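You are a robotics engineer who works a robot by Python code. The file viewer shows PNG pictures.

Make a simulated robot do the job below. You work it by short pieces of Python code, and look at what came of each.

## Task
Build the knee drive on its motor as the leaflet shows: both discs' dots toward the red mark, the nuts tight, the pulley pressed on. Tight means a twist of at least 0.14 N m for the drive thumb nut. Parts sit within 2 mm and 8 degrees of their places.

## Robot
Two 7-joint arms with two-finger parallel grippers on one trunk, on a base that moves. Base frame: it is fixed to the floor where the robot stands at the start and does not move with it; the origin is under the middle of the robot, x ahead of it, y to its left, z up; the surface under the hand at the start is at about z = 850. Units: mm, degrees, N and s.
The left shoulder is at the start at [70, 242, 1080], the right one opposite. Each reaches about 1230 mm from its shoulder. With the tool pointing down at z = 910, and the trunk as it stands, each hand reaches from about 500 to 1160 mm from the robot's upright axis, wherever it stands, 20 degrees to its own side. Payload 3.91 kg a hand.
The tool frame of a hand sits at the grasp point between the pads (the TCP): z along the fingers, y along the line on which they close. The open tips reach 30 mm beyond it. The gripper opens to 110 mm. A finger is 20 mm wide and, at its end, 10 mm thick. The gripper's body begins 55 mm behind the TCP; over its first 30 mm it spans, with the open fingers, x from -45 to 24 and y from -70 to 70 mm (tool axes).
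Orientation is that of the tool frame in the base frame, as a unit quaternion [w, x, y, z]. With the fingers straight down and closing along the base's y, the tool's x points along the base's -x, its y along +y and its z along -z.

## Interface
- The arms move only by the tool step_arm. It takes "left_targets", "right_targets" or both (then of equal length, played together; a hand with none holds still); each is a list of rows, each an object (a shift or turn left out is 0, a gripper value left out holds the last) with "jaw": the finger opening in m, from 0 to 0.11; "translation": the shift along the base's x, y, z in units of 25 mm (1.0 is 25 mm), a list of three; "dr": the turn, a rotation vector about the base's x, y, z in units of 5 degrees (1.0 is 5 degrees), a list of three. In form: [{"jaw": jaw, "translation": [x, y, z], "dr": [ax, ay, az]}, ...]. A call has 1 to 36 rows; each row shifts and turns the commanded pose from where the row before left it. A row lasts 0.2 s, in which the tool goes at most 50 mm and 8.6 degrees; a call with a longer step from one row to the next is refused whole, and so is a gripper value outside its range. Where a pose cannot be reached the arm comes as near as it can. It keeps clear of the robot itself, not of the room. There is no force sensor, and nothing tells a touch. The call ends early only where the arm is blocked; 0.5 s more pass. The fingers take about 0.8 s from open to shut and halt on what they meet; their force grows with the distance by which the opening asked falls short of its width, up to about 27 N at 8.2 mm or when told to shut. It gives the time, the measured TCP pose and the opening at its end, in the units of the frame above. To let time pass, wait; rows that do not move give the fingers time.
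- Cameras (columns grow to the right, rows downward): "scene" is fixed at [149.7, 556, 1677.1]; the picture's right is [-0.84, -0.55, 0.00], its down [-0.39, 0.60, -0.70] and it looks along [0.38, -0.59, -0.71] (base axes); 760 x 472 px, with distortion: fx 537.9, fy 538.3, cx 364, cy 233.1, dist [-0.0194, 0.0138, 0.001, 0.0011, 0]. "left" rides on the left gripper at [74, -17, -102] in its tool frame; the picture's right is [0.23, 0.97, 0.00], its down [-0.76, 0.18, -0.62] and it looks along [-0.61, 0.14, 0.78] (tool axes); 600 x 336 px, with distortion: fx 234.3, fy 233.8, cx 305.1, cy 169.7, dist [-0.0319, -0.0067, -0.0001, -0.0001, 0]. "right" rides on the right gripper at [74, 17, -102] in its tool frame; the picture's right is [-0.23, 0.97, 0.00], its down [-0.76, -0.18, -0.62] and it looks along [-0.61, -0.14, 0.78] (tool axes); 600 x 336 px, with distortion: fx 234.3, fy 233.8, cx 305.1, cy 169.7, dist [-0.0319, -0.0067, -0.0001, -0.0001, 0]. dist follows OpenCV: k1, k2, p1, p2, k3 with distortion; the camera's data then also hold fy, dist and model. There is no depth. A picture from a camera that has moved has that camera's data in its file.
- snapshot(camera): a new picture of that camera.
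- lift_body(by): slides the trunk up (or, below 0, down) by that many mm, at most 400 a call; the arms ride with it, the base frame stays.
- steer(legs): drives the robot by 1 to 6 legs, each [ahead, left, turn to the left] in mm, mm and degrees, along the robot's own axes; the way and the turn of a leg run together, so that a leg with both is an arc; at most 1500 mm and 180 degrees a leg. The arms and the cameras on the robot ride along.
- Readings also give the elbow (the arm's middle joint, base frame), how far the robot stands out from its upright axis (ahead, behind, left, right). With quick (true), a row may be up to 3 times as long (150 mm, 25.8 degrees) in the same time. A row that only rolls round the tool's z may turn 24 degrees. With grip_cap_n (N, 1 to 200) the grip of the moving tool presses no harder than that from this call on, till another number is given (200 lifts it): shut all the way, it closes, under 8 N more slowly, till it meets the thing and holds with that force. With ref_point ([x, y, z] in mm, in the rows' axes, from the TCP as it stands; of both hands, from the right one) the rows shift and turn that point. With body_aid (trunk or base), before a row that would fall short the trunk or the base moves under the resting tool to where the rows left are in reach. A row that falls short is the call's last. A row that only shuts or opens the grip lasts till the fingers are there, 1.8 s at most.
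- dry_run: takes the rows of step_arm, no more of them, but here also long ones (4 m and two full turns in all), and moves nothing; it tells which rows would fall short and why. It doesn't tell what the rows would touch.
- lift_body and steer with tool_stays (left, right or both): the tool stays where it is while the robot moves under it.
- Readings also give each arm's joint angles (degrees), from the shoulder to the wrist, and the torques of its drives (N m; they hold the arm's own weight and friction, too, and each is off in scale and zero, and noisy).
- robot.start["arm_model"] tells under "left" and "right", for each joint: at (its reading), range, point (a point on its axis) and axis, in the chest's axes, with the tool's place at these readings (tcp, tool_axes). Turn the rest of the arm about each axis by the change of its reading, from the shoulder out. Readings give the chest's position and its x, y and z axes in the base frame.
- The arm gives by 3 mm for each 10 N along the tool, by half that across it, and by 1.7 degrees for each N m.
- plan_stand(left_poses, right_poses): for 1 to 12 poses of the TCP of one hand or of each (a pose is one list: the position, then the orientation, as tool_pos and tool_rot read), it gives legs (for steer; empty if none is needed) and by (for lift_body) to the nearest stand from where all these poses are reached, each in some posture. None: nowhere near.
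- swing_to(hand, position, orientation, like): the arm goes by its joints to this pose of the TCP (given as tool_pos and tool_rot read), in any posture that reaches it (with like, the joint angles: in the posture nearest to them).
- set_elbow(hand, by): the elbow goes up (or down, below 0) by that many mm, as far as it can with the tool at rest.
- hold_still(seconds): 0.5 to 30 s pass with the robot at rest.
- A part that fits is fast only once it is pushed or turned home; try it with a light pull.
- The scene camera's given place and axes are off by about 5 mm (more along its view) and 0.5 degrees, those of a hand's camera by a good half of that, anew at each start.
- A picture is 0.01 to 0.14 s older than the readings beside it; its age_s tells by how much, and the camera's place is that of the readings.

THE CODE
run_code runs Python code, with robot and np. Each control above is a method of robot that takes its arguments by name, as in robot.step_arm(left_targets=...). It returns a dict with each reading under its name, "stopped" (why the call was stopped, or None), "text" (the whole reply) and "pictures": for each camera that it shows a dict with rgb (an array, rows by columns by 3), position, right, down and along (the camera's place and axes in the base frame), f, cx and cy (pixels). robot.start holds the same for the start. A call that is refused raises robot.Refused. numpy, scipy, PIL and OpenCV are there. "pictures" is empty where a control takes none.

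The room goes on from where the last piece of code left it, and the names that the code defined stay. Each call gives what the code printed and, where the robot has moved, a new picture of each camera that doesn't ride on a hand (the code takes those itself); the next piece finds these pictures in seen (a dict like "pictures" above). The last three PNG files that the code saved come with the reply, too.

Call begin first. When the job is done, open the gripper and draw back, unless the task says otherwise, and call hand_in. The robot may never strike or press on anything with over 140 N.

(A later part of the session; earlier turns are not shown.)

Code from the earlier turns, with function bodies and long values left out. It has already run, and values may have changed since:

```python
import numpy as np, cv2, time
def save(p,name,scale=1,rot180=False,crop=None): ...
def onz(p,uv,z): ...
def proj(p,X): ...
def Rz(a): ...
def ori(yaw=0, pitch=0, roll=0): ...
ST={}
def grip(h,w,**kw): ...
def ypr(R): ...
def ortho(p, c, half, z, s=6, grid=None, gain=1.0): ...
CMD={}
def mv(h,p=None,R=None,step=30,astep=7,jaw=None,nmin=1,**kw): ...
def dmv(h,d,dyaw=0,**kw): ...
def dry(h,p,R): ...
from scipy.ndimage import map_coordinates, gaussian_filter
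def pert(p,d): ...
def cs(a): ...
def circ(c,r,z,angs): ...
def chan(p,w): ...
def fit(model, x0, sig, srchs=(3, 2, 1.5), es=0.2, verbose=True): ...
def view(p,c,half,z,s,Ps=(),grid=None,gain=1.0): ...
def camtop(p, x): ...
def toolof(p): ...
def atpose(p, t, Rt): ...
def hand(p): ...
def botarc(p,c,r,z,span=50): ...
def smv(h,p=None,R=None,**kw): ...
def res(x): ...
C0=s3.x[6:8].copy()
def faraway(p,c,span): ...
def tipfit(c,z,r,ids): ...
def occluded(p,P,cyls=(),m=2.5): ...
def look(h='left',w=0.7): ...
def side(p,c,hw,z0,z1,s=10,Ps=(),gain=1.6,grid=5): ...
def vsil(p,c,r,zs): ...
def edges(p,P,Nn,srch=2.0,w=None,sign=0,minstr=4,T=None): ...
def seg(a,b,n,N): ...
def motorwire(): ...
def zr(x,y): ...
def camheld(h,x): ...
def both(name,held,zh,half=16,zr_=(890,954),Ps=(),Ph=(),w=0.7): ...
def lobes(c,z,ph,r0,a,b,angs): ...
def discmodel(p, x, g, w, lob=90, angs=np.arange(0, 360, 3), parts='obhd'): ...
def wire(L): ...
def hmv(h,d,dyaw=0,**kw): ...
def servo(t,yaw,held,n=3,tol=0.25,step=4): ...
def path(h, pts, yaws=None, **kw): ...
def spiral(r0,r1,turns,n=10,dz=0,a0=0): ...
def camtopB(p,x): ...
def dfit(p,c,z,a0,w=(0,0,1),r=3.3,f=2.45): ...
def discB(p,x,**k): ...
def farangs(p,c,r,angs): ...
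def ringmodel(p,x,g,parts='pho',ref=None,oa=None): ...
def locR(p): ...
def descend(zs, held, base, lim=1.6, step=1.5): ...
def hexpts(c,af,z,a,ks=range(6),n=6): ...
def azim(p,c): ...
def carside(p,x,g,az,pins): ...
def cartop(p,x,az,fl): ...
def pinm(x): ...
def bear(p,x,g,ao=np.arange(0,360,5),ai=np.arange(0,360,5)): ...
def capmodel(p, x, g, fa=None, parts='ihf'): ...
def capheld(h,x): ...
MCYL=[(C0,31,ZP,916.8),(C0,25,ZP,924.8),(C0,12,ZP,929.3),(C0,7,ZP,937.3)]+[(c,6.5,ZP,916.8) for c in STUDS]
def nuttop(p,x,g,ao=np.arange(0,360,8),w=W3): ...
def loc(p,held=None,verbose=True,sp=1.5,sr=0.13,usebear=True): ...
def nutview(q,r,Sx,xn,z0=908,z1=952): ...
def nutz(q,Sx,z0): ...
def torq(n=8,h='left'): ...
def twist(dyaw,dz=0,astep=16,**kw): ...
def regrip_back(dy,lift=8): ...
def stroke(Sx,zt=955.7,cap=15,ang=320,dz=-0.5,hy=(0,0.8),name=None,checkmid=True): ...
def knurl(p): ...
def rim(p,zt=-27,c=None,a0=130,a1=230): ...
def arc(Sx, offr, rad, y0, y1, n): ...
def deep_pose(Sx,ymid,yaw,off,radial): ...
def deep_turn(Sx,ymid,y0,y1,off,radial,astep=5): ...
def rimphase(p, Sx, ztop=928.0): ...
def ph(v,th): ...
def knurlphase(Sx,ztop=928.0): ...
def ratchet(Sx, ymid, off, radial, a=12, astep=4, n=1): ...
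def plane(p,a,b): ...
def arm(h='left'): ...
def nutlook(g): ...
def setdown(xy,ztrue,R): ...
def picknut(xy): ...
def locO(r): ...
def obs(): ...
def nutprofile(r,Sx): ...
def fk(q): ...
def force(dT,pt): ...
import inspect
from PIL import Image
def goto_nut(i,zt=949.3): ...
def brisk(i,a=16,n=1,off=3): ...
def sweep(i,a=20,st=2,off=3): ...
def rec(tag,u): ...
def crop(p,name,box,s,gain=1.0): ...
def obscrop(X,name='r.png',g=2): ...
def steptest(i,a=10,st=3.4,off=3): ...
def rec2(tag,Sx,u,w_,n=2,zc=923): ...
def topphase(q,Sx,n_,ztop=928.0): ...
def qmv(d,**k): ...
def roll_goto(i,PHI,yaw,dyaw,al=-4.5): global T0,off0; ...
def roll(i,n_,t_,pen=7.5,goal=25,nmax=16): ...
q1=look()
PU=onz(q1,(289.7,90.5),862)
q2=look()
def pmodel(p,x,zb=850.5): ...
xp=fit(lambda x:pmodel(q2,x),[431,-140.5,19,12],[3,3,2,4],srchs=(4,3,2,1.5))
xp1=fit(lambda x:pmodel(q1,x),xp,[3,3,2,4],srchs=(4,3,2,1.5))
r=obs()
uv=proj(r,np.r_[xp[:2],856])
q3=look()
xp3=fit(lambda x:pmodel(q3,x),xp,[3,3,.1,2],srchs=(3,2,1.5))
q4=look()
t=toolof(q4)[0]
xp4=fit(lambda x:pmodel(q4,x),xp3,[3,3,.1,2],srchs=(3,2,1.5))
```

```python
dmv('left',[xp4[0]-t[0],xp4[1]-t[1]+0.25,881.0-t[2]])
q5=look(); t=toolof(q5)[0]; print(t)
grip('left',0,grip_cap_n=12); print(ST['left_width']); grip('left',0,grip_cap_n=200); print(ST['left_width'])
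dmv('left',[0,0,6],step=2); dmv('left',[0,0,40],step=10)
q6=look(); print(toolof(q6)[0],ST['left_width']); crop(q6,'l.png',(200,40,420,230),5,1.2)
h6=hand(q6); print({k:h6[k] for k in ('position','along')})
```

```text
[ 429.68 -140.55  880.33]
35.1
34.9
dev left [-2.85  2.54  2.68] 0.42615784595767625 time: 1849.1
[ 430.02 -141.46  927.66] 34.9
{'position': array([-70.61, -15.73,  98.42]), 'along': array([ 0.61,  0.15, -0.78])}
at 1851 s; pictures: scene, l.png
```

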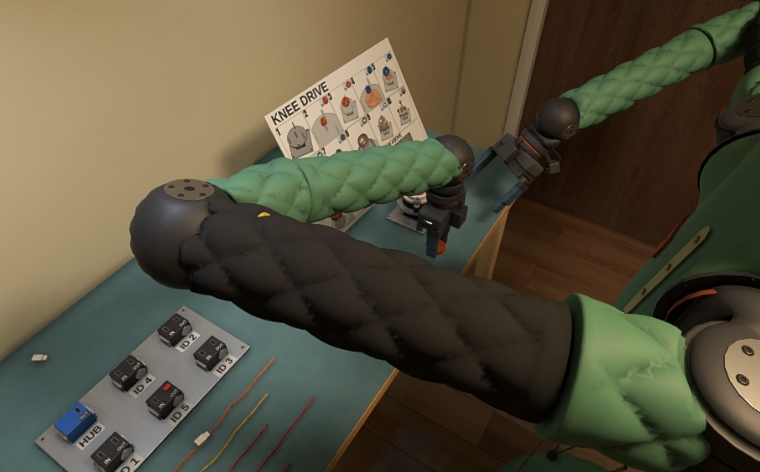

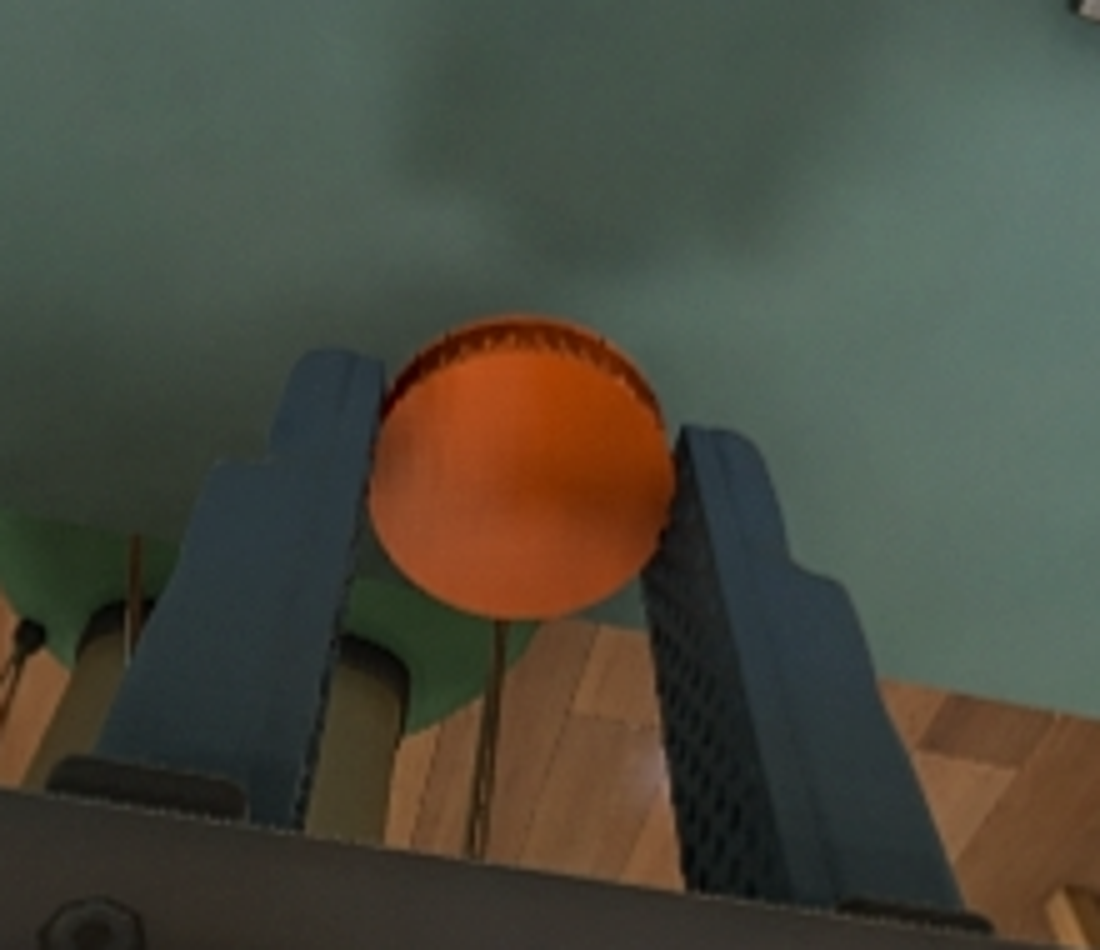

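```python
def hmodel(h,x,r=18.05,H=9.6):
    P,Nn=circ(x[:2],r,x[2],np.r_[np.arange(-60,61,6),np.arange(120,241,6)])
    P2,N2=circ(x[:2],r,x[2]-H,190+np.arange(-45,46,6))
    return [(h,P[:21],Nn[:21],dict(w=(1,-1,0),sign=-1)),(h,P[21:],Nn[21:],dict(w=(1,0,0),sign=-1)),(h,P2,N2,dict(w=(1,-1,0),sign=-1))]
xh=fit(lambda x:hmodel(h6,x),[0,0.25,-20.3],[2,2,1.5],srchs=(3,2,1.5)); print(xh)
r=obs(); print(r['position'],r['along'],CMD['right'][0],ypr(CMD['right'][1]))
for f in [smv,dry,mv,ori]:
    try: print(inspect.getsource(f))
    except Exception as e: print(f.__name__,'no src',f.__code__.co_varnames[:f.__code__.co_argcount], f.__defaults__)
print(robot.dry_run(right_targets=[{'translation':[-0.4,-0.4,6.8]}])['text'][:600])
```

```text
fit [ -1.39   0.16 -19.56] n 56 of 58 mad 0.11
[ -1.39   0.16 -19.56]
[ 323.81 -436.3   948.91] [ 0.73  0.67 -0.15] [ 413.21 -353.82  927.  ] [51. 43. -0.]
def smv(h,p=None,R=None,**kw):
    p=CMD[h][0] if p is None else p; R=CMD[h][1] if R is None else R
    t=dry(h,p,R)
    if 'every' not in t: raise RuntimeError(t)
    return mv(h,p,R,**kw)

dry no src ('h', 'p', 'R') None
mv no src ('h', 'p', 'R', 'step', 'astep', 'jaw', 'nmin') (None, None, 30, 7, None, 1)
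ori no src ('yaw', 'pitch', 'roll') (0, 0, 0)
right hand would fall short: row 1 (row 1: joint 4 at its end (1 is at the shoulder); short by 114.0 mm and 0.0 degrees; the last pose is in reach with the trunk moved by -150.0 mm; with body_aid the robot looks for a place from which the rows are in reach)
at 1851 s; pictures: scene
```

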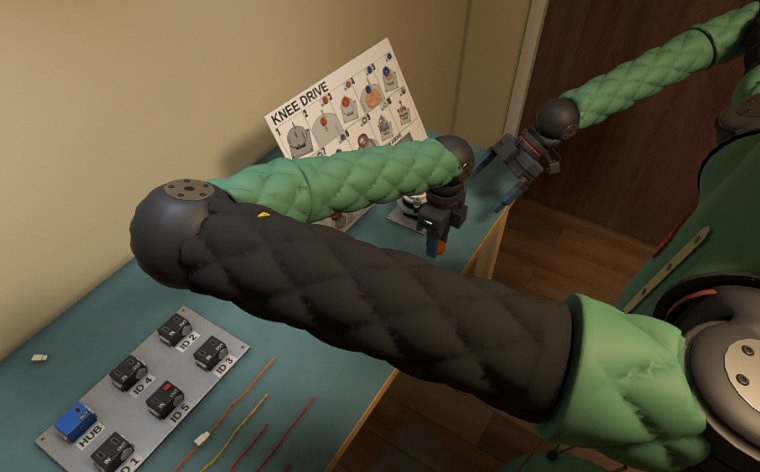

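```python
pR0,RR0=CMD['right']; wr=pR0-190*RR0.apply([0,0,1])
RR1=ori(51,70); pR1=wr+190*RR1.apply([0,0,1])+[3,3,-3]
print(pR1,dry('right',pR1,RR1))
pL0,RL0=CMD['left']
smv('left',np.r_[pL0[:2],1040],step=15)
pL1=np.array([503,-264,1024.]); RL1=ori(-133,55)
print(dry('left',pL1+[20,25,10],RL1))
```

```text
[ 447.02 -312.77  997.97] every row is in reach
every row is in reach
at 1853 s; pictures: scene
```

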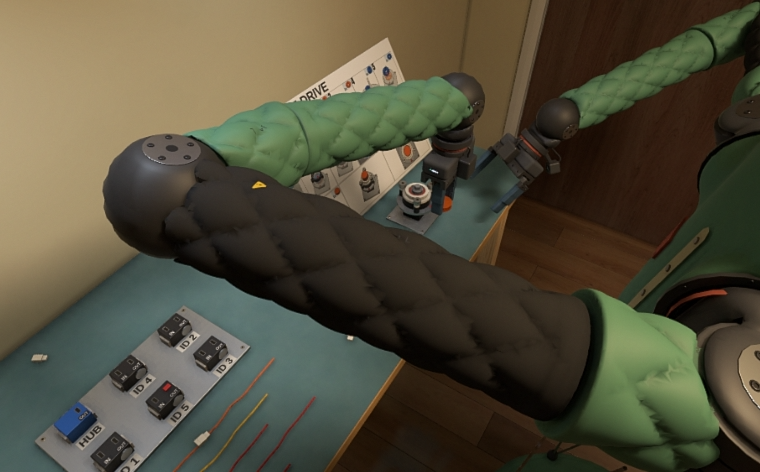

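```python
smv('right',pR1,RR1,step=12,astep=4)
smv('left',np.array([523,-200,1040.]),ori(-133,25),step=15,astep=6)
smv('left',pL1+[20,25,10],RL1,step=12,astep=5)
r=look('right',0.7); save(r,'r.png',2,True); print(r['position'],r['along'],ST['left_joint angles'],ST['left_elbow'],ST['left_width'])
```

```text
[ 360.62 -393.83  962.94] [0.7  0.64 0.31] [78.6, 21.1, -86.0, 101.8, 127.4, -61.9, -65.9] [498.1, 365.3, 1139.6] 34.9
at 1861 s; pictures: scene, r.png
```

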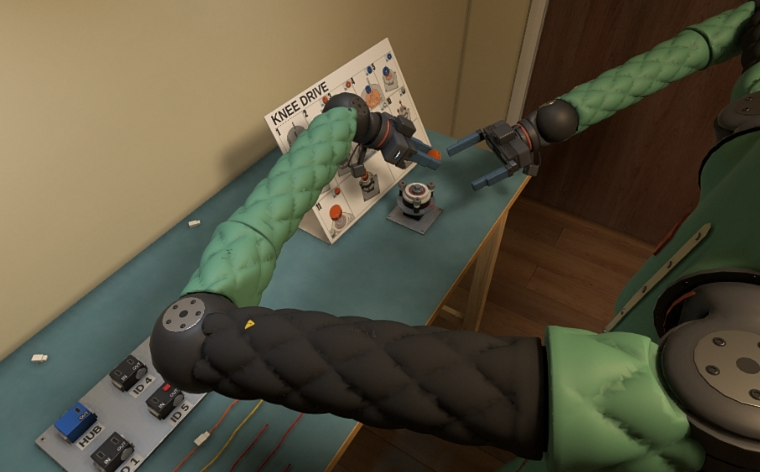

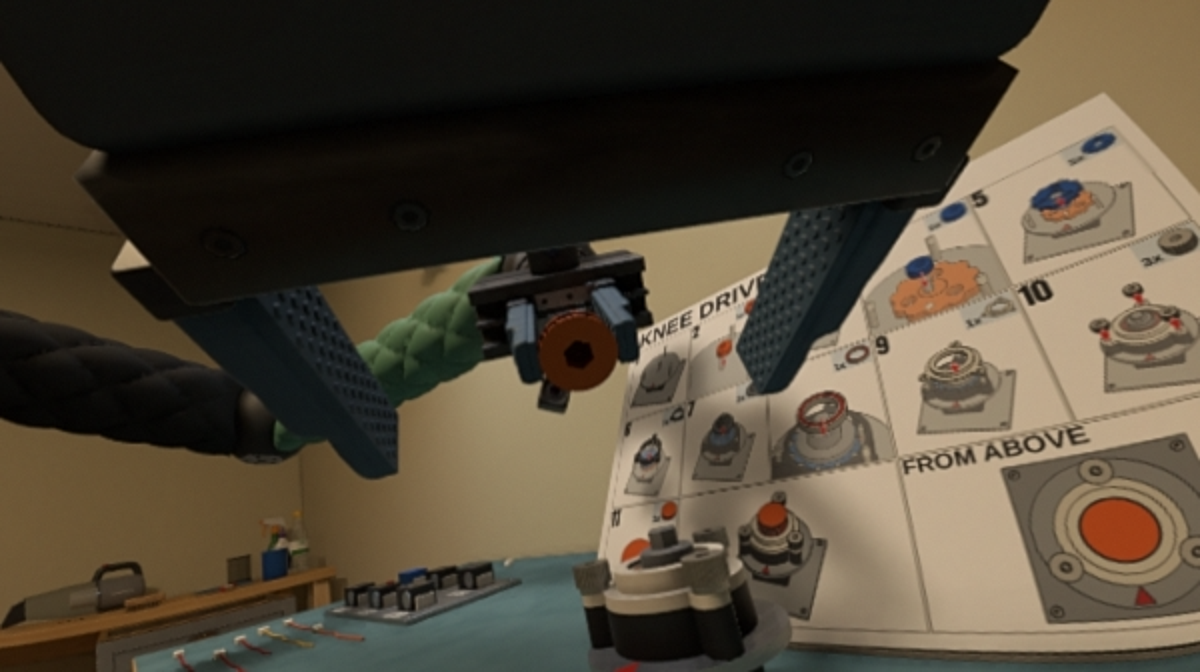

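```python
dmv('left',55*np.array([-0.7,-0.66,-0.27]),step=10)
ql=look('left',0.7); r=look('right',0); tl,Rl=toolof(ql)
def inhand(r,tl,Rl):
    # express the right picture in the left hand's frame
    h=hand(ql); Mh=np.array([h['right'],h['down'],h['along']]); Mw=np.array([ql['right'],ql['down'],ql['along']])
    A=Mh.T@Mw
    o=dict(r); o['position']=A@(r['position']-ql['position'])+h['position']
    for k in('right','down','along'): o[k]=A@r[k]
    return o
rh=inhand(r,tl,Rl); print(rh['position'],rh['along'])
xh2=fit(lambda x:hmodel(hand(ql),x),xh,[2,2,1.5],srchs=(3,2,1.5))
ZB=xh2[2]-9.6
print(proj(rh,np.r_[xh2[:2],ZB]))
uv=proj(rh,np.r_[xh2[:2],ZB]); crop(r,'r.png',(int(uv[0])-60,int(uv[1])-50,int(uv[0])+60,int(uv[1])+50),8,2.0)
```

```text
[  51.3    -5.22 -174.96] [-0.29  0.07  0.95]
fit [ -1.83   0.04 -18.72] n 54 of 58 mad 0.16
[310.95 156.83]
at 1863 s; pictures: scene, r.png
```

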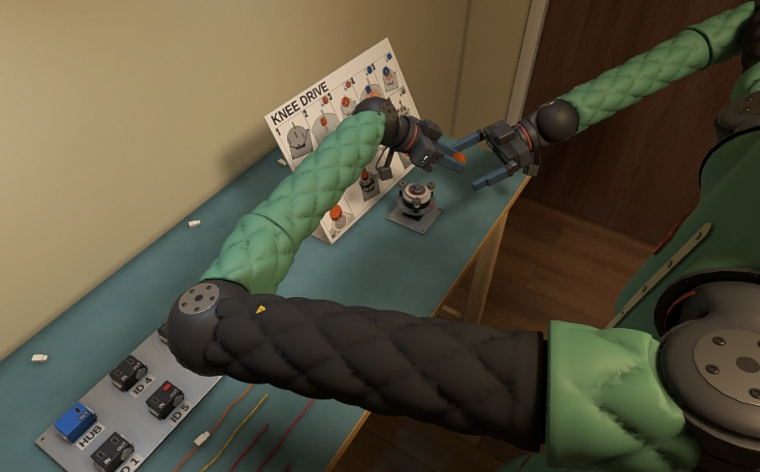

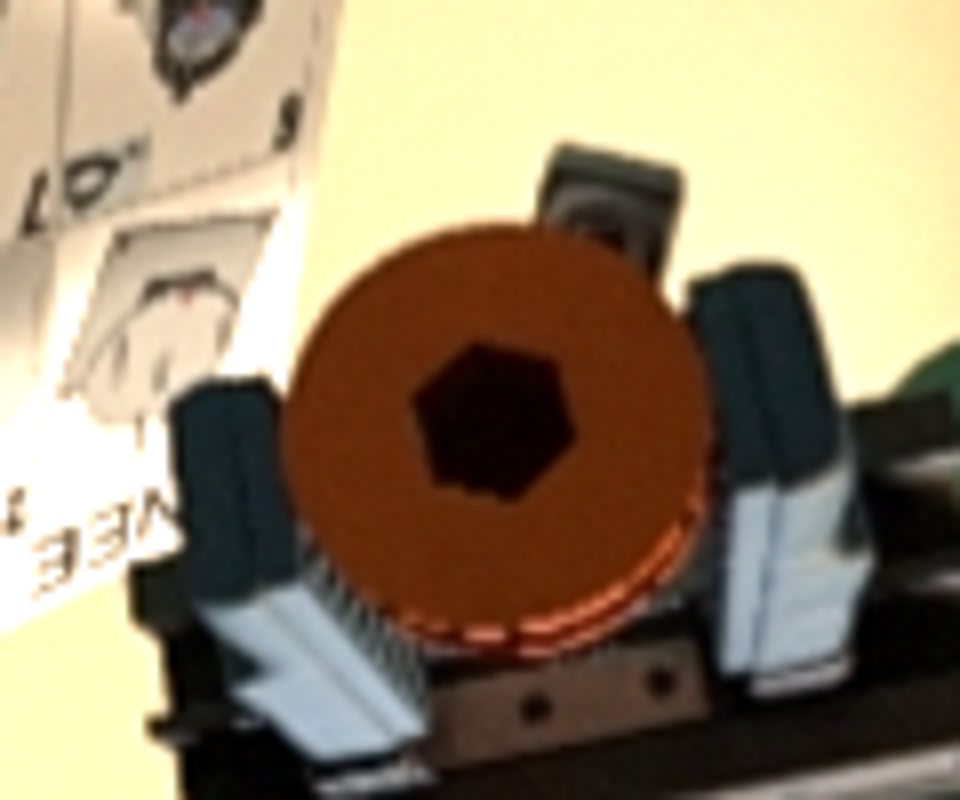

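```python
c0=onz(rh,(uv[0]-60+495/8-0.5-(uv[0]-int(uv[0])),uv[1]-50+420/8-0.5-(uv[1]-int(uv[1]))),ZB); print(c0)
best=None
g=rh['rgb'][:,:,0].astype(float)
for a in np.arange(0,60,1.):
    P,Nn=hexpts(c0,12.4,ZB,a,n=12)
    f=lambda X: map_coordinates(g,proj(rh,X)[:,::-1].T,order=1).mean()
    s=f(P+0.5*Nn)-f(P-0.5*Nn)
    if best is None or s>best[0]: best=(s,a)
print(best)
def sm(x):
    P,Nn=hexpts(x[:2],x[2],ZB,x[3],n=8); return [(rh,P,Nn,dict(w=(1,0,0),sign=1))]
xs=fit(sm,[c0[0],c0[1],12.4,best[1]],[1,1,1,10],srchs=(2,1.5,1.2))
def rm(x):
    P,Nn=circ(x[:2],x[2],ZB,np.arange(0,360,6)); return [(rh,P,Nn,dict(w=(1,-1,-0.3),sign=-1))]
xr=fit(rm,[xs[0],xs[1],18],[1,1,1],srchs=(2,1.5,1.2))
im=view(rh,xs[:2],32,ZB,12,[hexpts(xs[:2],xs[2],ZB,xs[3],n=8)[0],circ(xr[:2],xr[2],ZB,np.arange(0,360,6))[0]],None,2.5)
print(type(im))
(im if isinstance(im,Image.Image) else Image.fromarray(np.asarray(im).astype('uint8'))).save('r.png')
```

```text
[ -0.96  -0.08 -28.32]
(np.float64(24.499184644208874), np.float64(26.0))
fit [-0.98  0.05 12.58 26.21] n 48 of 48 mad 0.1
fit [-0.14 -0.11 18.49] n 58 of 60 mad 0.2
<class 'numpy.ndarray'>
at 1863 s; pictures: r.png
```

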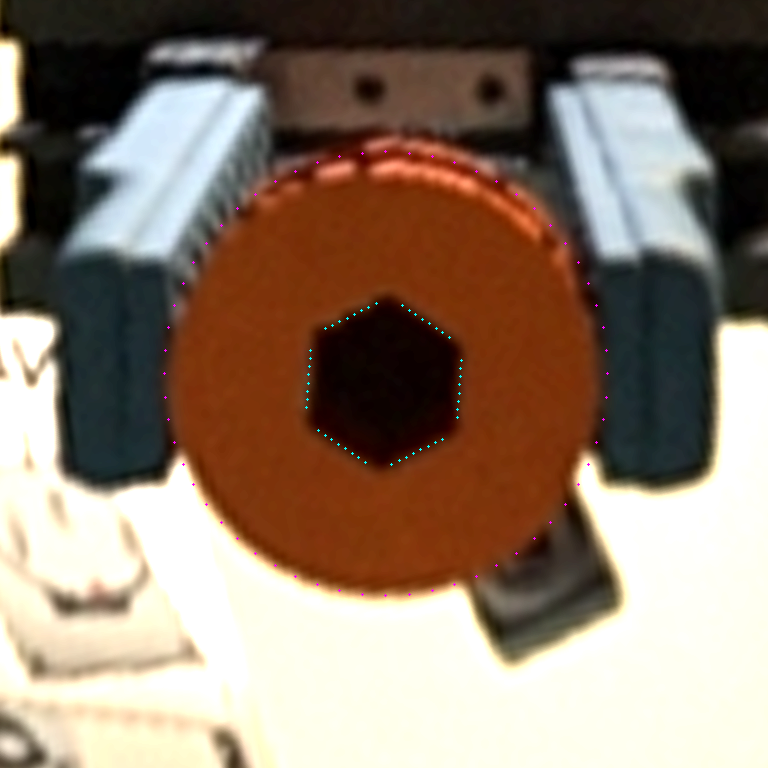

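```python
dmv('left',-55*np.array([-0.7,-0.66,-0.27]),step=12)
smv('right',pR0,RR0,step=12,astep=4)
smv('left',np.array([545,-235,1035.]),ori(-120,0),step=12,astep=5)
smv('left',np.array([548,-258,1010.]),ori(-26.2,0),step=12,astep=7)
print(ST['left_joint angles'],ST['left_elbow'],ST['left_width'],ST['right_tool_pos'])
HP=(18.3,-30.5,-18.5)
q=loc(look(),HP); xh3=fit(lambda x:hmodel(hand(q),x),xh,[2,2,1.5],srchs=(3,2,1.5))
crop(q,'l.png',(200,20,420,230),5,1.2)
```

```text
[109.7, 3.9, -113.9, 102.2, 105.8, -64.3, 63.9] [507.1, 207.5, 1410.5] 34.9 [410.9, -354.9, 924.2]
loc [ 548.54 -253.34 1011.67] ypr [-26.8   -0.16  -0.74] | -cmd [0.54 4.66 1.67] | sd [0.42 0.44 0.31] pts [0.18, 0.19, 0.04] e [41, 56, 41]
fit [ -0.94   0.34 -20.34] n 57 of 58 mad 0.1
at 1874 s; pictures: scene, l.png
```

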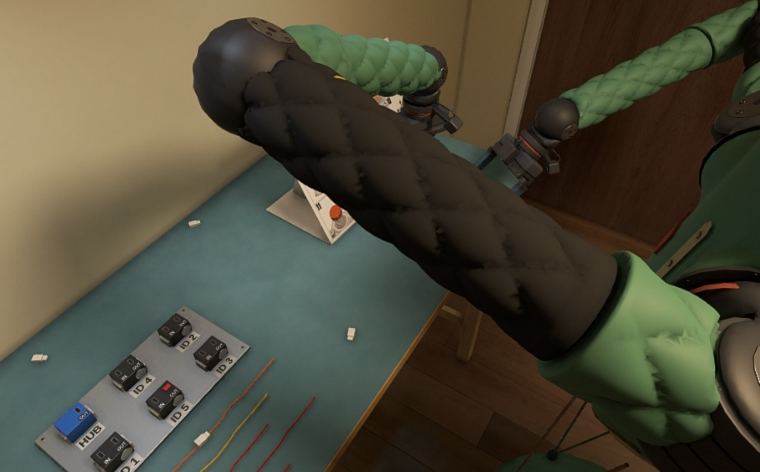

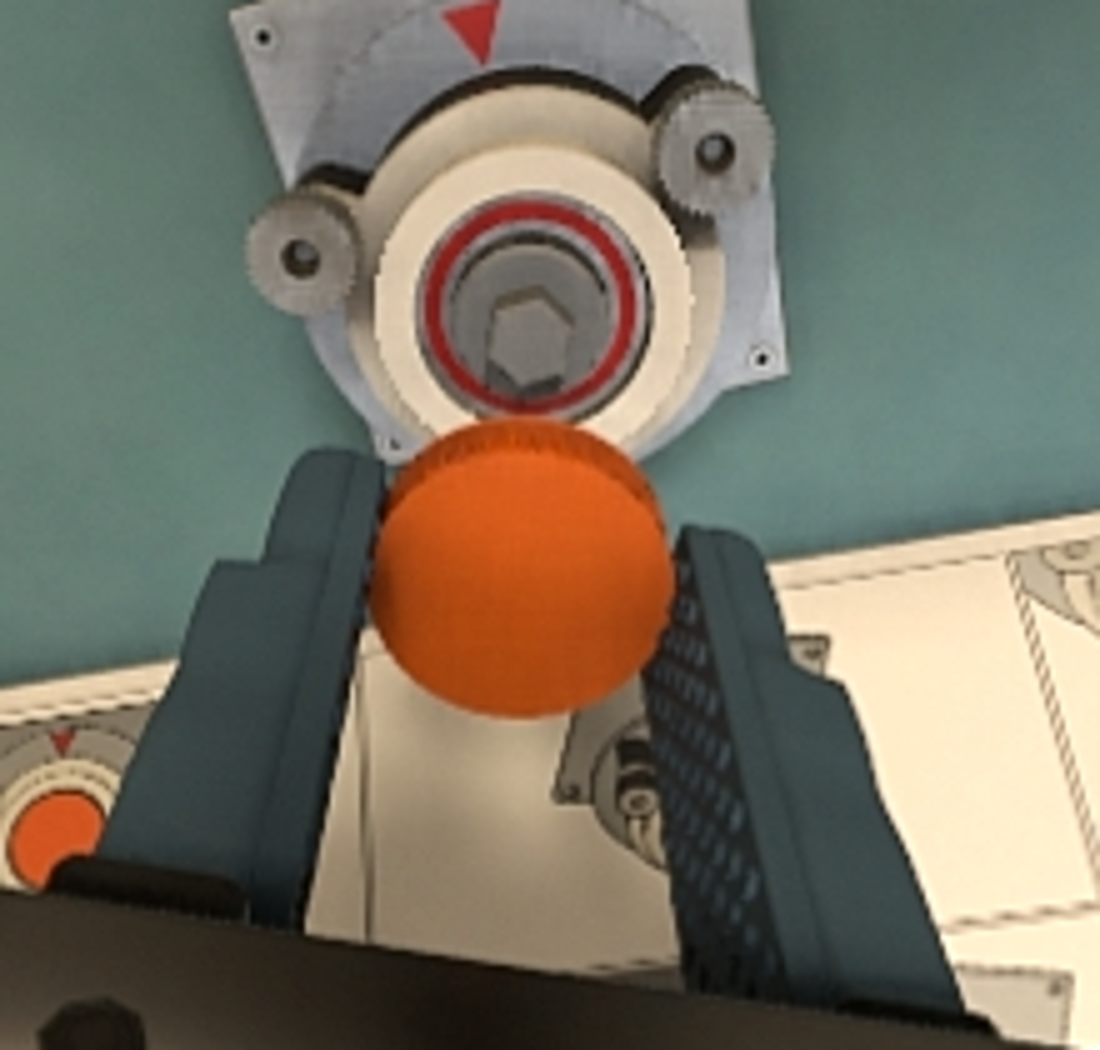

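```python
t=toolof(q)[0]; tg=np.r_[C0[:2]+30*cs(-26.2),985]
dmv('left',tg-t,0.6,step=8); q=loc(look(),HP)
def hm(p,x):
    P,Nn=hexpts(x[:2],x[2],937.3,x[3],n=8); return [(p,P,Nn,dict())]
xx=fit(lambda x:hm(q,x),[C0[0],C0[1],11.5,0],[.7,.7,.7,5],srchs=(1.5,1.2,1.0))
im=view(q,C0[:2],16,937.3,24,[hexpts(xx[:2],xx[2],937.3,xx[3],n=8)[0]],None,1.8)
Image.fromarray(np.asarray(im).astype('uint8')).save('l.png'); print(C0)
r=obscrop(np.r_[C0[:2],935])
```

```text
loc [ 563.5  -263.18  984.75] ypr [-26.35  -0.22  -0.7 ] | -cmd [-0.19  4.42  1.42] | sd [0.32 0.28 0.24] pts [0.16, 0.16, 0.16] e [44, 60, 42]
fit [ 536.87 -249.63   11.58    3.35] n 48 of 48 mad 0.11
[ 537.31 -249.69]
at 1876 s; pictures: scene, l.png, r.png
```

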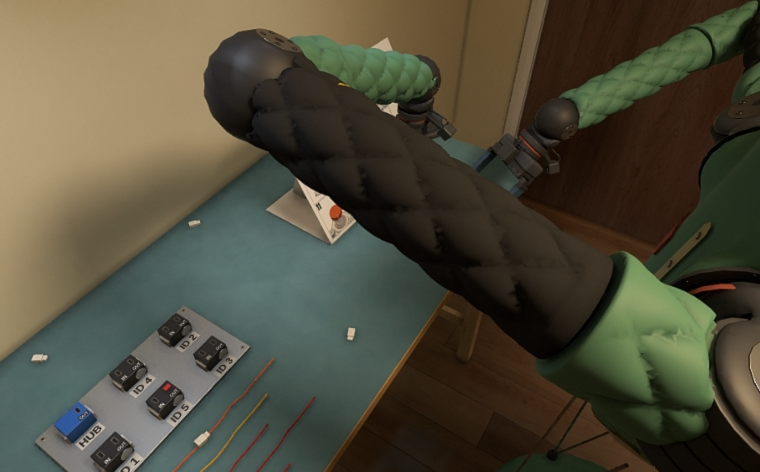

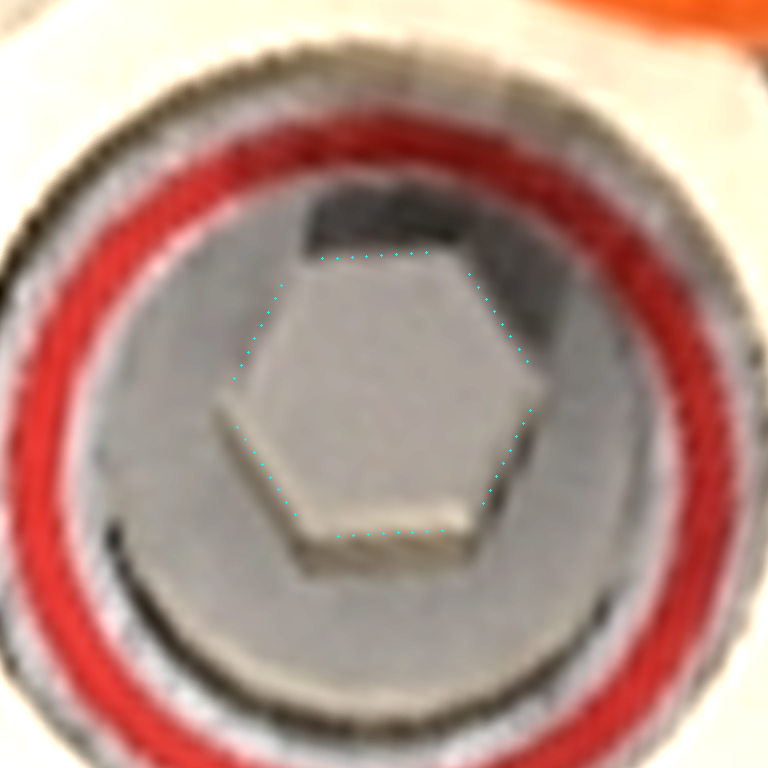

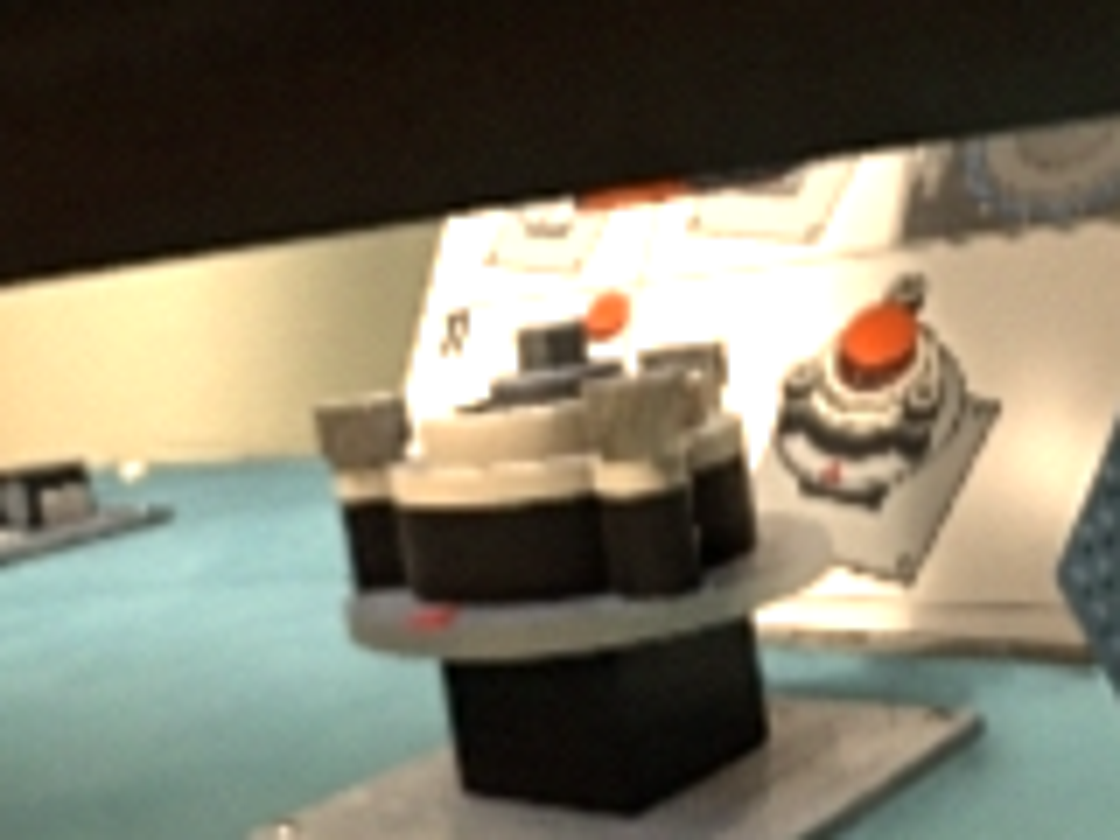

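```python
YAWP=-23.0; PH=np.array([-1.0,0.3,0])
tgp=np.r_[C0[:2]+[-0.15,0.03],0]-Rz(YAWP).apply(PH)
y0,p0_,r0_=ypr(CMD['left'][1])
mv('left',CMD['left'][0],ori(y0+3.35,p0_+0.5,r0_+0.6))
t=toolof(q)[0]; dmv('left',np.r_[tgp[:2],976]-t,step=6)
q=servo(np.r_[tgp[:2],970],YAWP,HP,n=4,tol=0.2)
xh3=fit(lambda x:hmodel(hand(q),x),xh3,[2,2,1.5],srchs=(3,2,1.5))
t,Rt=toolof(q); print('target',tgp, 'pulley top',t+Rz(ypr(Rt)[0]).apply(xh3))
crop(q,'l.png',(200,20,420,230),5,1.2)
r=obs(); im=side(r,C0[:2],35,915,960,16,[circ(C0[:2],18.05,t[2]-29.9,np.arange(0,360,10))[0],hexpts(C0[:2],12,937.3,3.3)[0]],1.6)
Image.fromarray(np.asarray(im).astype('uint8')).save('r.png')
```

```text
loc [ 537.98 -250.96  977.08] ypr [-22.87   0.22   0.51] | -cmd [-0.16  3.79  2.5 ] | sd [0.53 0.37 0.34] pts [0.24, 0.09, 0.13] e [11, 28, 23]
loc [ 537.37 -250.11  969.99] ypr [-22.79   0.23   0.56] | -cmd [-0.76  4.01  2.49] | sd [0.53 0.39 0.34] pts [0.21, 0.14, 0.17] e [8, 25, 18]
loc [ 538.51 -250.45  969.89] ypr [-22.87   0.23   0.5 ] | -cmd [-0.21  3.88  2.38] | sd [0.5  0.36 0.31] pts [0.17, 0.05, 0.13] e [11, 23, 17]
loc [ 538.44 -250.42  969.91] ypr [-22.87   0.26   0.49] | -cmd [0.27 3.79 2.29] | sd [0.51 0.37 0.33] pts [0.14, 0.1, 0.17] e [10, 23, 17]
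dev left [-0.39  3.72  2.59] 0.49978068160173683 time: 1882.6
loc [ 537.75 -250.36  970.23] ypr [-22.86   0.21   0.5 ] | -cmd [0.06 3.76 2.52] | sd [0.5  0.36 0.33] pts [0.21, 0.13, 0.11] e [10, 26, 18]
fit [ -1.17   0.3  -19.95] n 55 of 58 mad 0.13
target [ 537.96 -250.33    0.  ] pulley top [ 536.79 -249.63  950.28]
at 1883 s; pictures: scene, l.png, r.png
```

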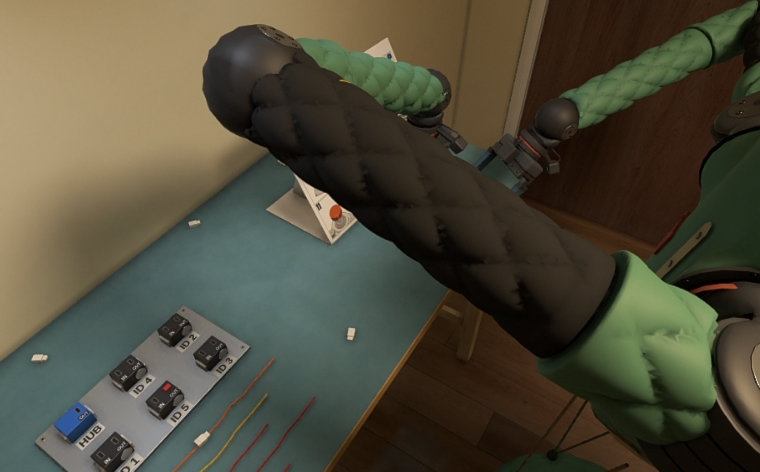

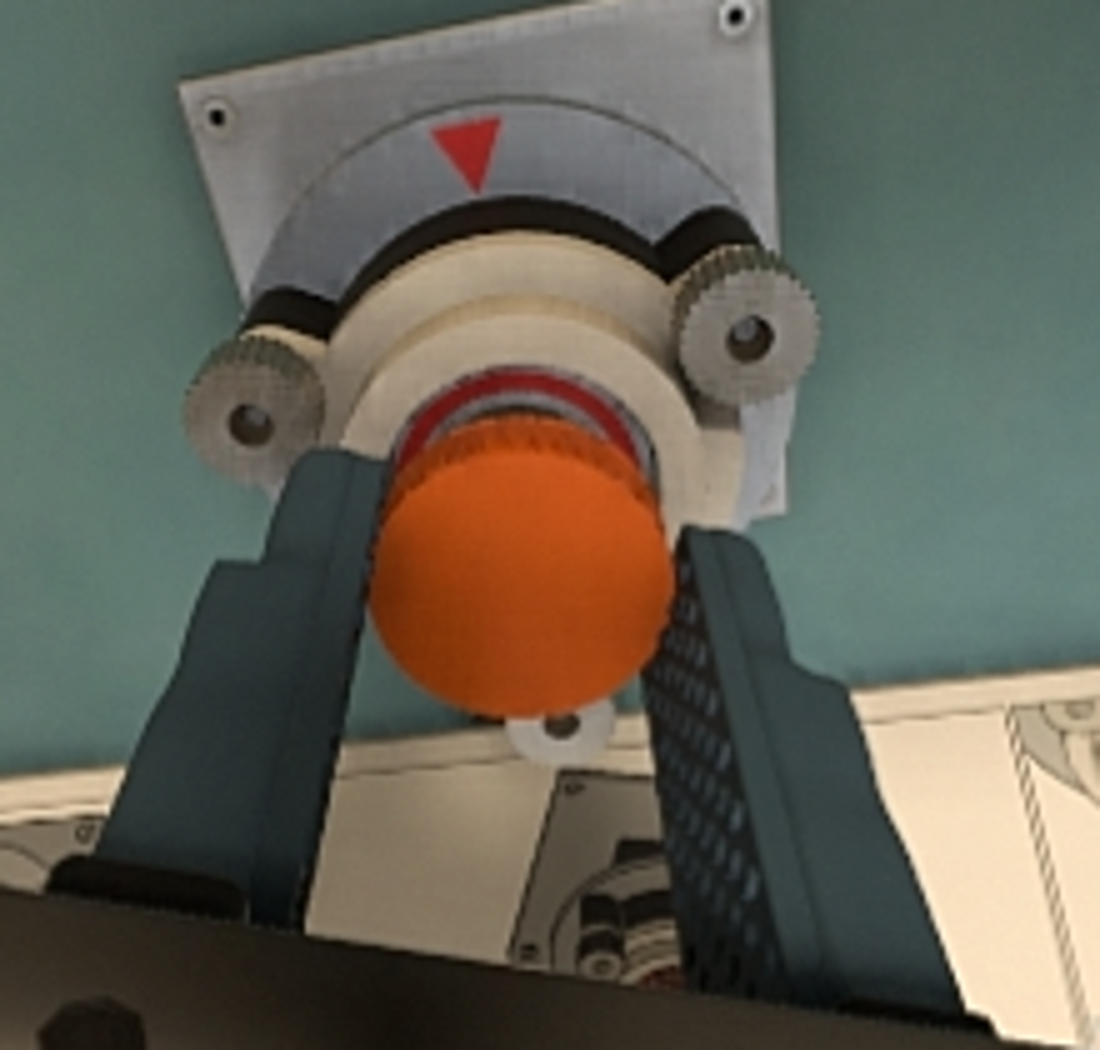

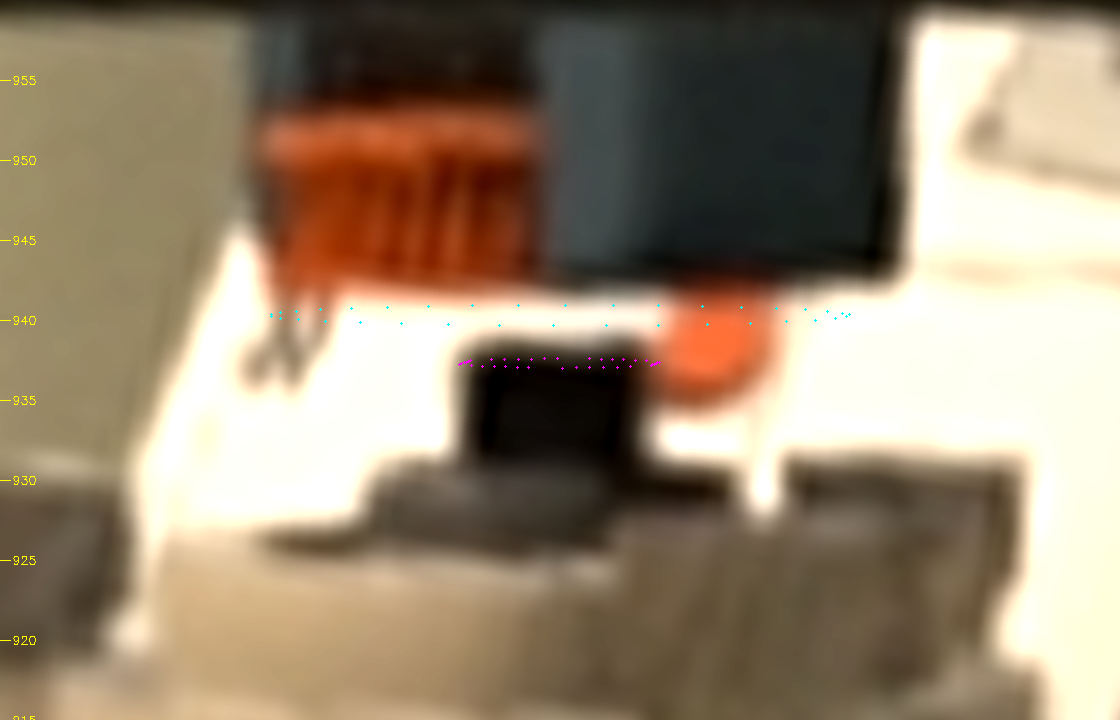

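```python
y0,p0_,r0_=ypr(CMD['left'][1]); mv('left',CMD['left'][0]+[0.2,0,0],ori(y0-0.1,p0_,r0_-0.4))
T0=torq(5)[0]; q=loc(look(w=0),HP); off0=toolof(q)[0]-CMD['left'][0]
def rec3(tag,held=HP,n=2,fitp=True):
    T=torq(n)[0]; q=loc(look(w=0),held,verbose=False); t,Rt=toolof(q); F=force(T-T0,t-[0,0,25]); g=t-CMD['left'][0]-off0
    s=''
    if fitp:
        x=fit(lambda x:hmodel(hand(q),x),xh3,[2,2,1.5],srchs=(3,2,1.5),verbose=False); s='inhand %s'%x
    print(tag,'t',t,'ypr',ypr(Rt),'give',g,'F',np.round(F,1),s,ST['left_width'],ST['stopped'] or '')
    return q,t,g,F
for k in range(8):
    qmv([0,0,-1.5]); q,t,g,F=rec3('down')
    if g[2]>1.6: break
crop(q,'l.png',(200,20,420,230),5,1.2)
r=obs(); im=side(r,C0[:2],35,915,960,16,[],1.4); Image.fromarray(np.asarray(im).astype('uint8')).save('r.png')
```

```text
dev left [-0.79  4.22  2.29] 0.3124000978057609 time: 1884.0
loc [ 537.37 -250.13  970.14] ypr [-22.9    0.32  -0.1 ] | -cmd [-0.52  3.99  2.44] | sd [0.49 0.38 0.32] pts [0.21, 0.13, 0.1] e [11, 23, 15]
down t [ 537.99 -250.25  968.63] ypr [-22.87   0.32  -0.14] give [ 0.61 -0.12 -0.02] F [ 0.  -0.2  0.7] inhand [ -1.16   0.3  -19.99] 34.9 
down t [ 537.13 -250.19  967.17] ypr [-22.89   0.3   -0.12] give [-0.24 -0.06  0.02] F [-0.4  0.1 -0.5] inhand [ -0.86   0.34 -20.36] 34.9 
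down t [ 537.45 -250.54  965.41] ypr [-22.91   0.4   -0.  ] give [ 0.08 -0.41 -0.24] F [-0.  -0.1 -0.3] inhand [ -0.9    0.33 -20.31] 34.9 
down t [ 537.53 -249.91  963.86] ypr [-22.93   0.37  -0.03] give [ 0.16  0.22 -0.28] F [-0.   0.2  1.4] inhand [ -0.96   0.33 -20.2 ] 34.9 
down t [ 537.27 -250.51  962.38] ypr [-22.89   0.41  -0.05] give [-0.1  -0.38 -0.27] F [-0.6  0.2  0.2] inhand [ -1.25   0.22 -19.81] 34.9 
down t [ 537.45 -250.06  960.48] ypr [-22.89   0.33  -0.03] give [ 0.07  0.07 -0.66] F [-0.7  0.3 -0.2] inhand [ -1.33   0.16 -19.71] 34.9 
down t [ 537.41 -250.59  959.76] ypr [-22.91   0.44   0.2 ] give [ 0.03 -0.46  0.12] F [-2.2 -1.3 -2.4] inhand [ -1.46   0.16 -19.53] 34.9 
down t [ 537.4  -250.51  959.63] ypr [-22.88   0.5    0.14] give [ 0.03 -0.38  1.49] F [-2.9 -0.6 -4.4] inhand [ -1.58   0.11 -19.42] 34.9
at 1898 s; pictures: scene, l.png, r.png
```

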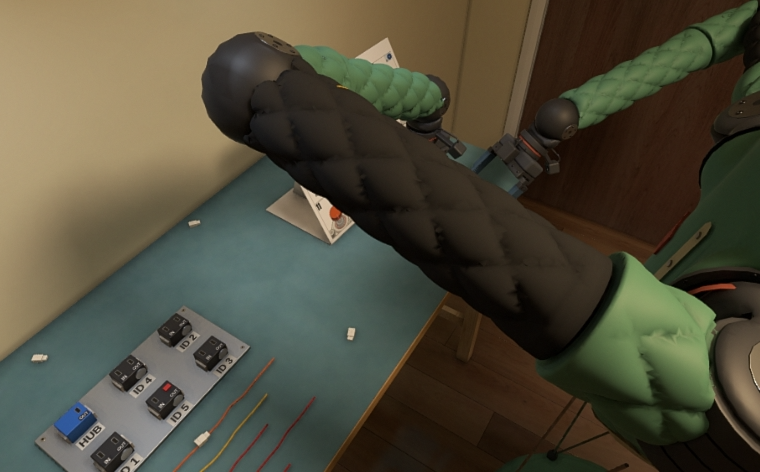

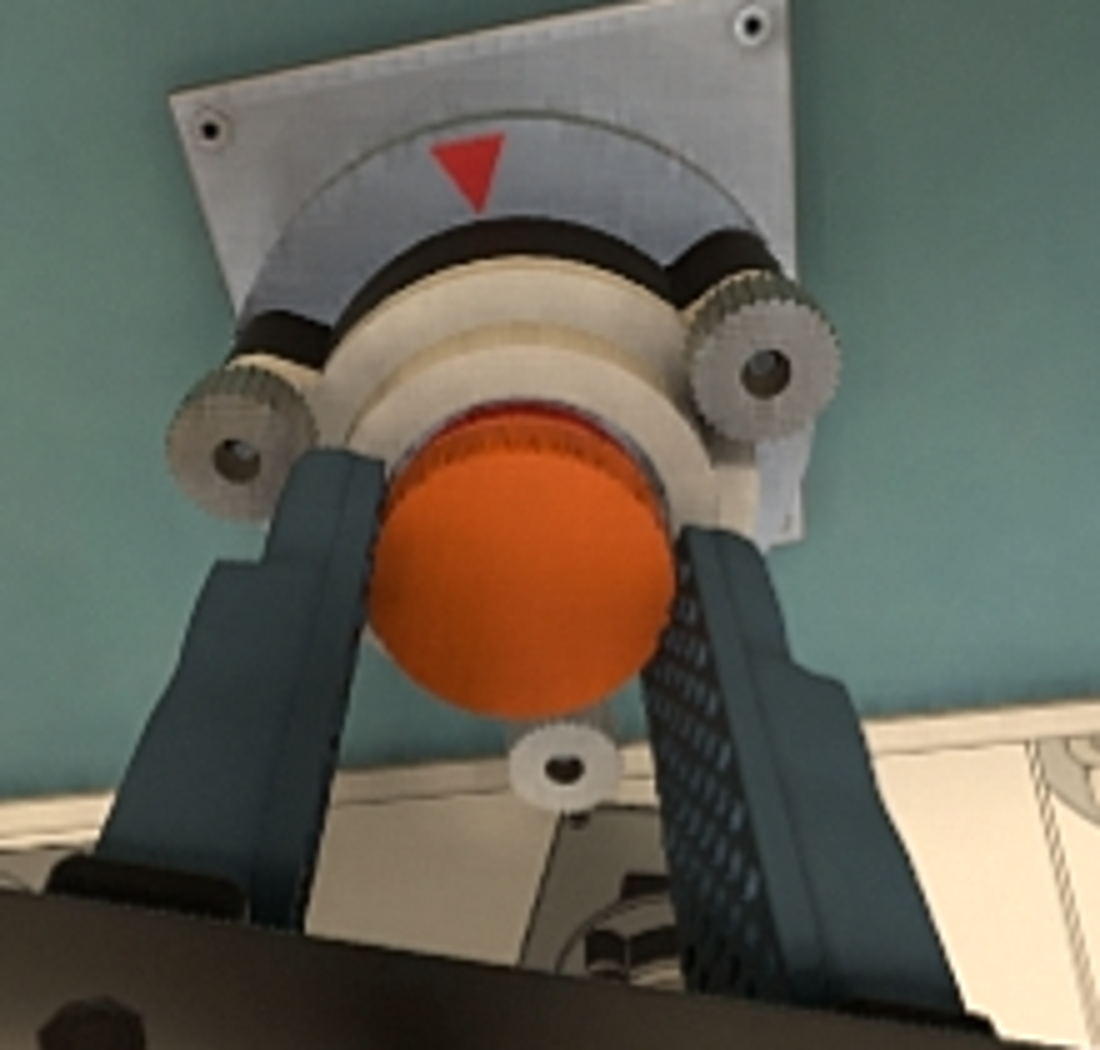

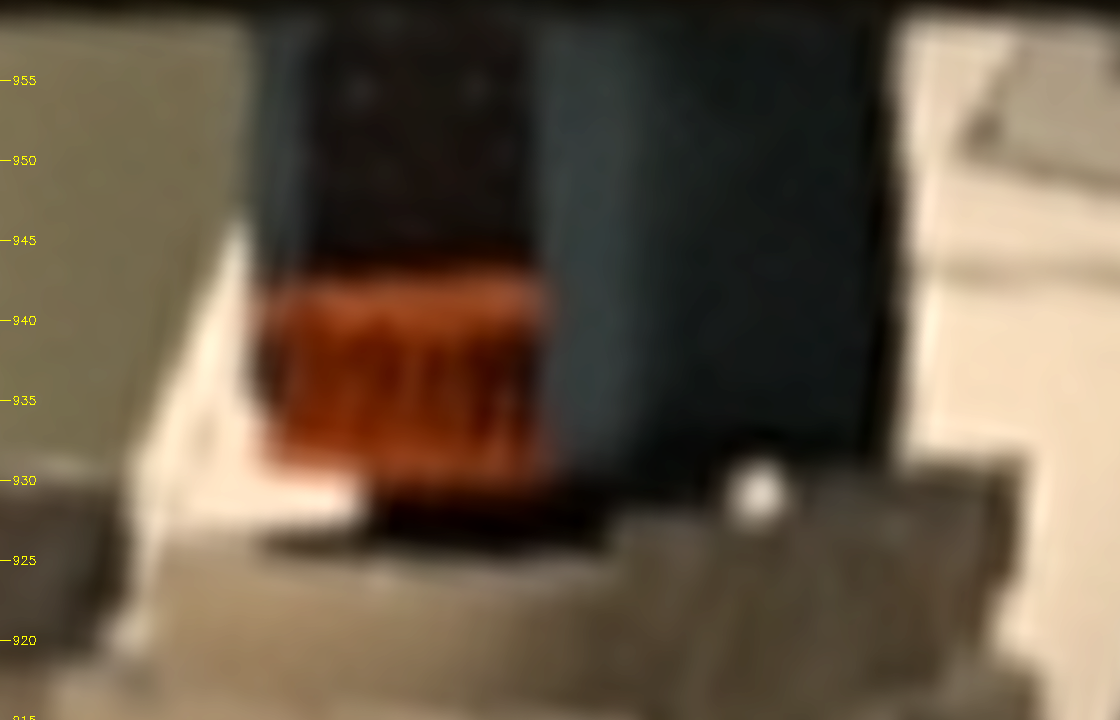

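```python
qmv([0,0,-1.5]); q,t,g,F=rec3('push')
qmv([0,0,2.5]); q,t,g,F=rec3('ease')
grip('left',46); qmv([0,0,20],step=4)
def pultop(q,x0=None):
    def m(x):
        az=azim(q,x[:2])
        P,Nn=circ(x[:2],18.05,x[2],az+np.r_[np.arange(-60,61,6),np.arange(120,241,6)])
        return [(q,P[:21],Nn[:21],dict(w=(1,-1,0),sign=-1)),(q,P[21:],Nn[21:],dict(w=(1,-1,0),sign=-1))]
    return fit(m,[C0[0],C0[1],939.7] if x0 is None else x0,[.3,.3,2],srchs=(2.5,2,1.5))
MCYL.append((C0[:2],18.3,929,940))
q=loc(look()); xb=pultop(q)
r_before=obs()
def prof(r,cols):
    im=side(r,C0[:2],35,915,960,16,[],1.0).astype(float); R_=(im[:,:,0]-im[:,:,1])[:,cols[0]:cols[1]].mean(1); L=im.mean(2)[:,cols[0]:cols[1]].mean(1)
    g=np.gradient(gaussian_filter(R_,3)); k1=g[200:400].argmax()+200; k2=g[400:560].argmin()+400
    return round(960-(k1+.5)/16,2),round(960-(k2+.5)/16,2)
print(prof(r_before,(330,420)),prof(r_before,(420,600)))
im=side(r_before,C0[:2],35,915,960,16,[],1.2); Image.fromarray(np.asarray(im).astype('uint8')).save('r.png')
crop(q,'l.png',(200,20,420,230),5,1.2)
```

```text
push t [ 537.62 -250.43  959.4 ] ypr [-22.87   0.49   0.01] give [ 0.25 -0.29  2.76] F [-2.6 -1.4 -9.8] inhand [ -1.4    0.14 -19.67] 34.9 
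ease t [ 537.51 -250.39  959.62] ypr [-22.87   0.55   0.04] give [ 0.14 -0.26  0.47] F [-2.4 -0.3 -2.9] inhand [ -1.53   0.11 -19.48] 34.9 
loc [ 536.91 -249.7   978.9 ] ypr [-23.36   0.53   0.11] | -cmd [-0.99  4.42  2.19] | sd [0.51 0.43 0.33] pts [0.14, 0.05, 0.03] e [13, 8]
fit [ 536.25 -249.55  940.61] n 37 of 42 mad 0.09
(np.float64(942.28), np.float64(930.09)) (np.float64(942.53), np.float64(929.53))
at 1904 s; pictures: scene, r.png, l.png
```

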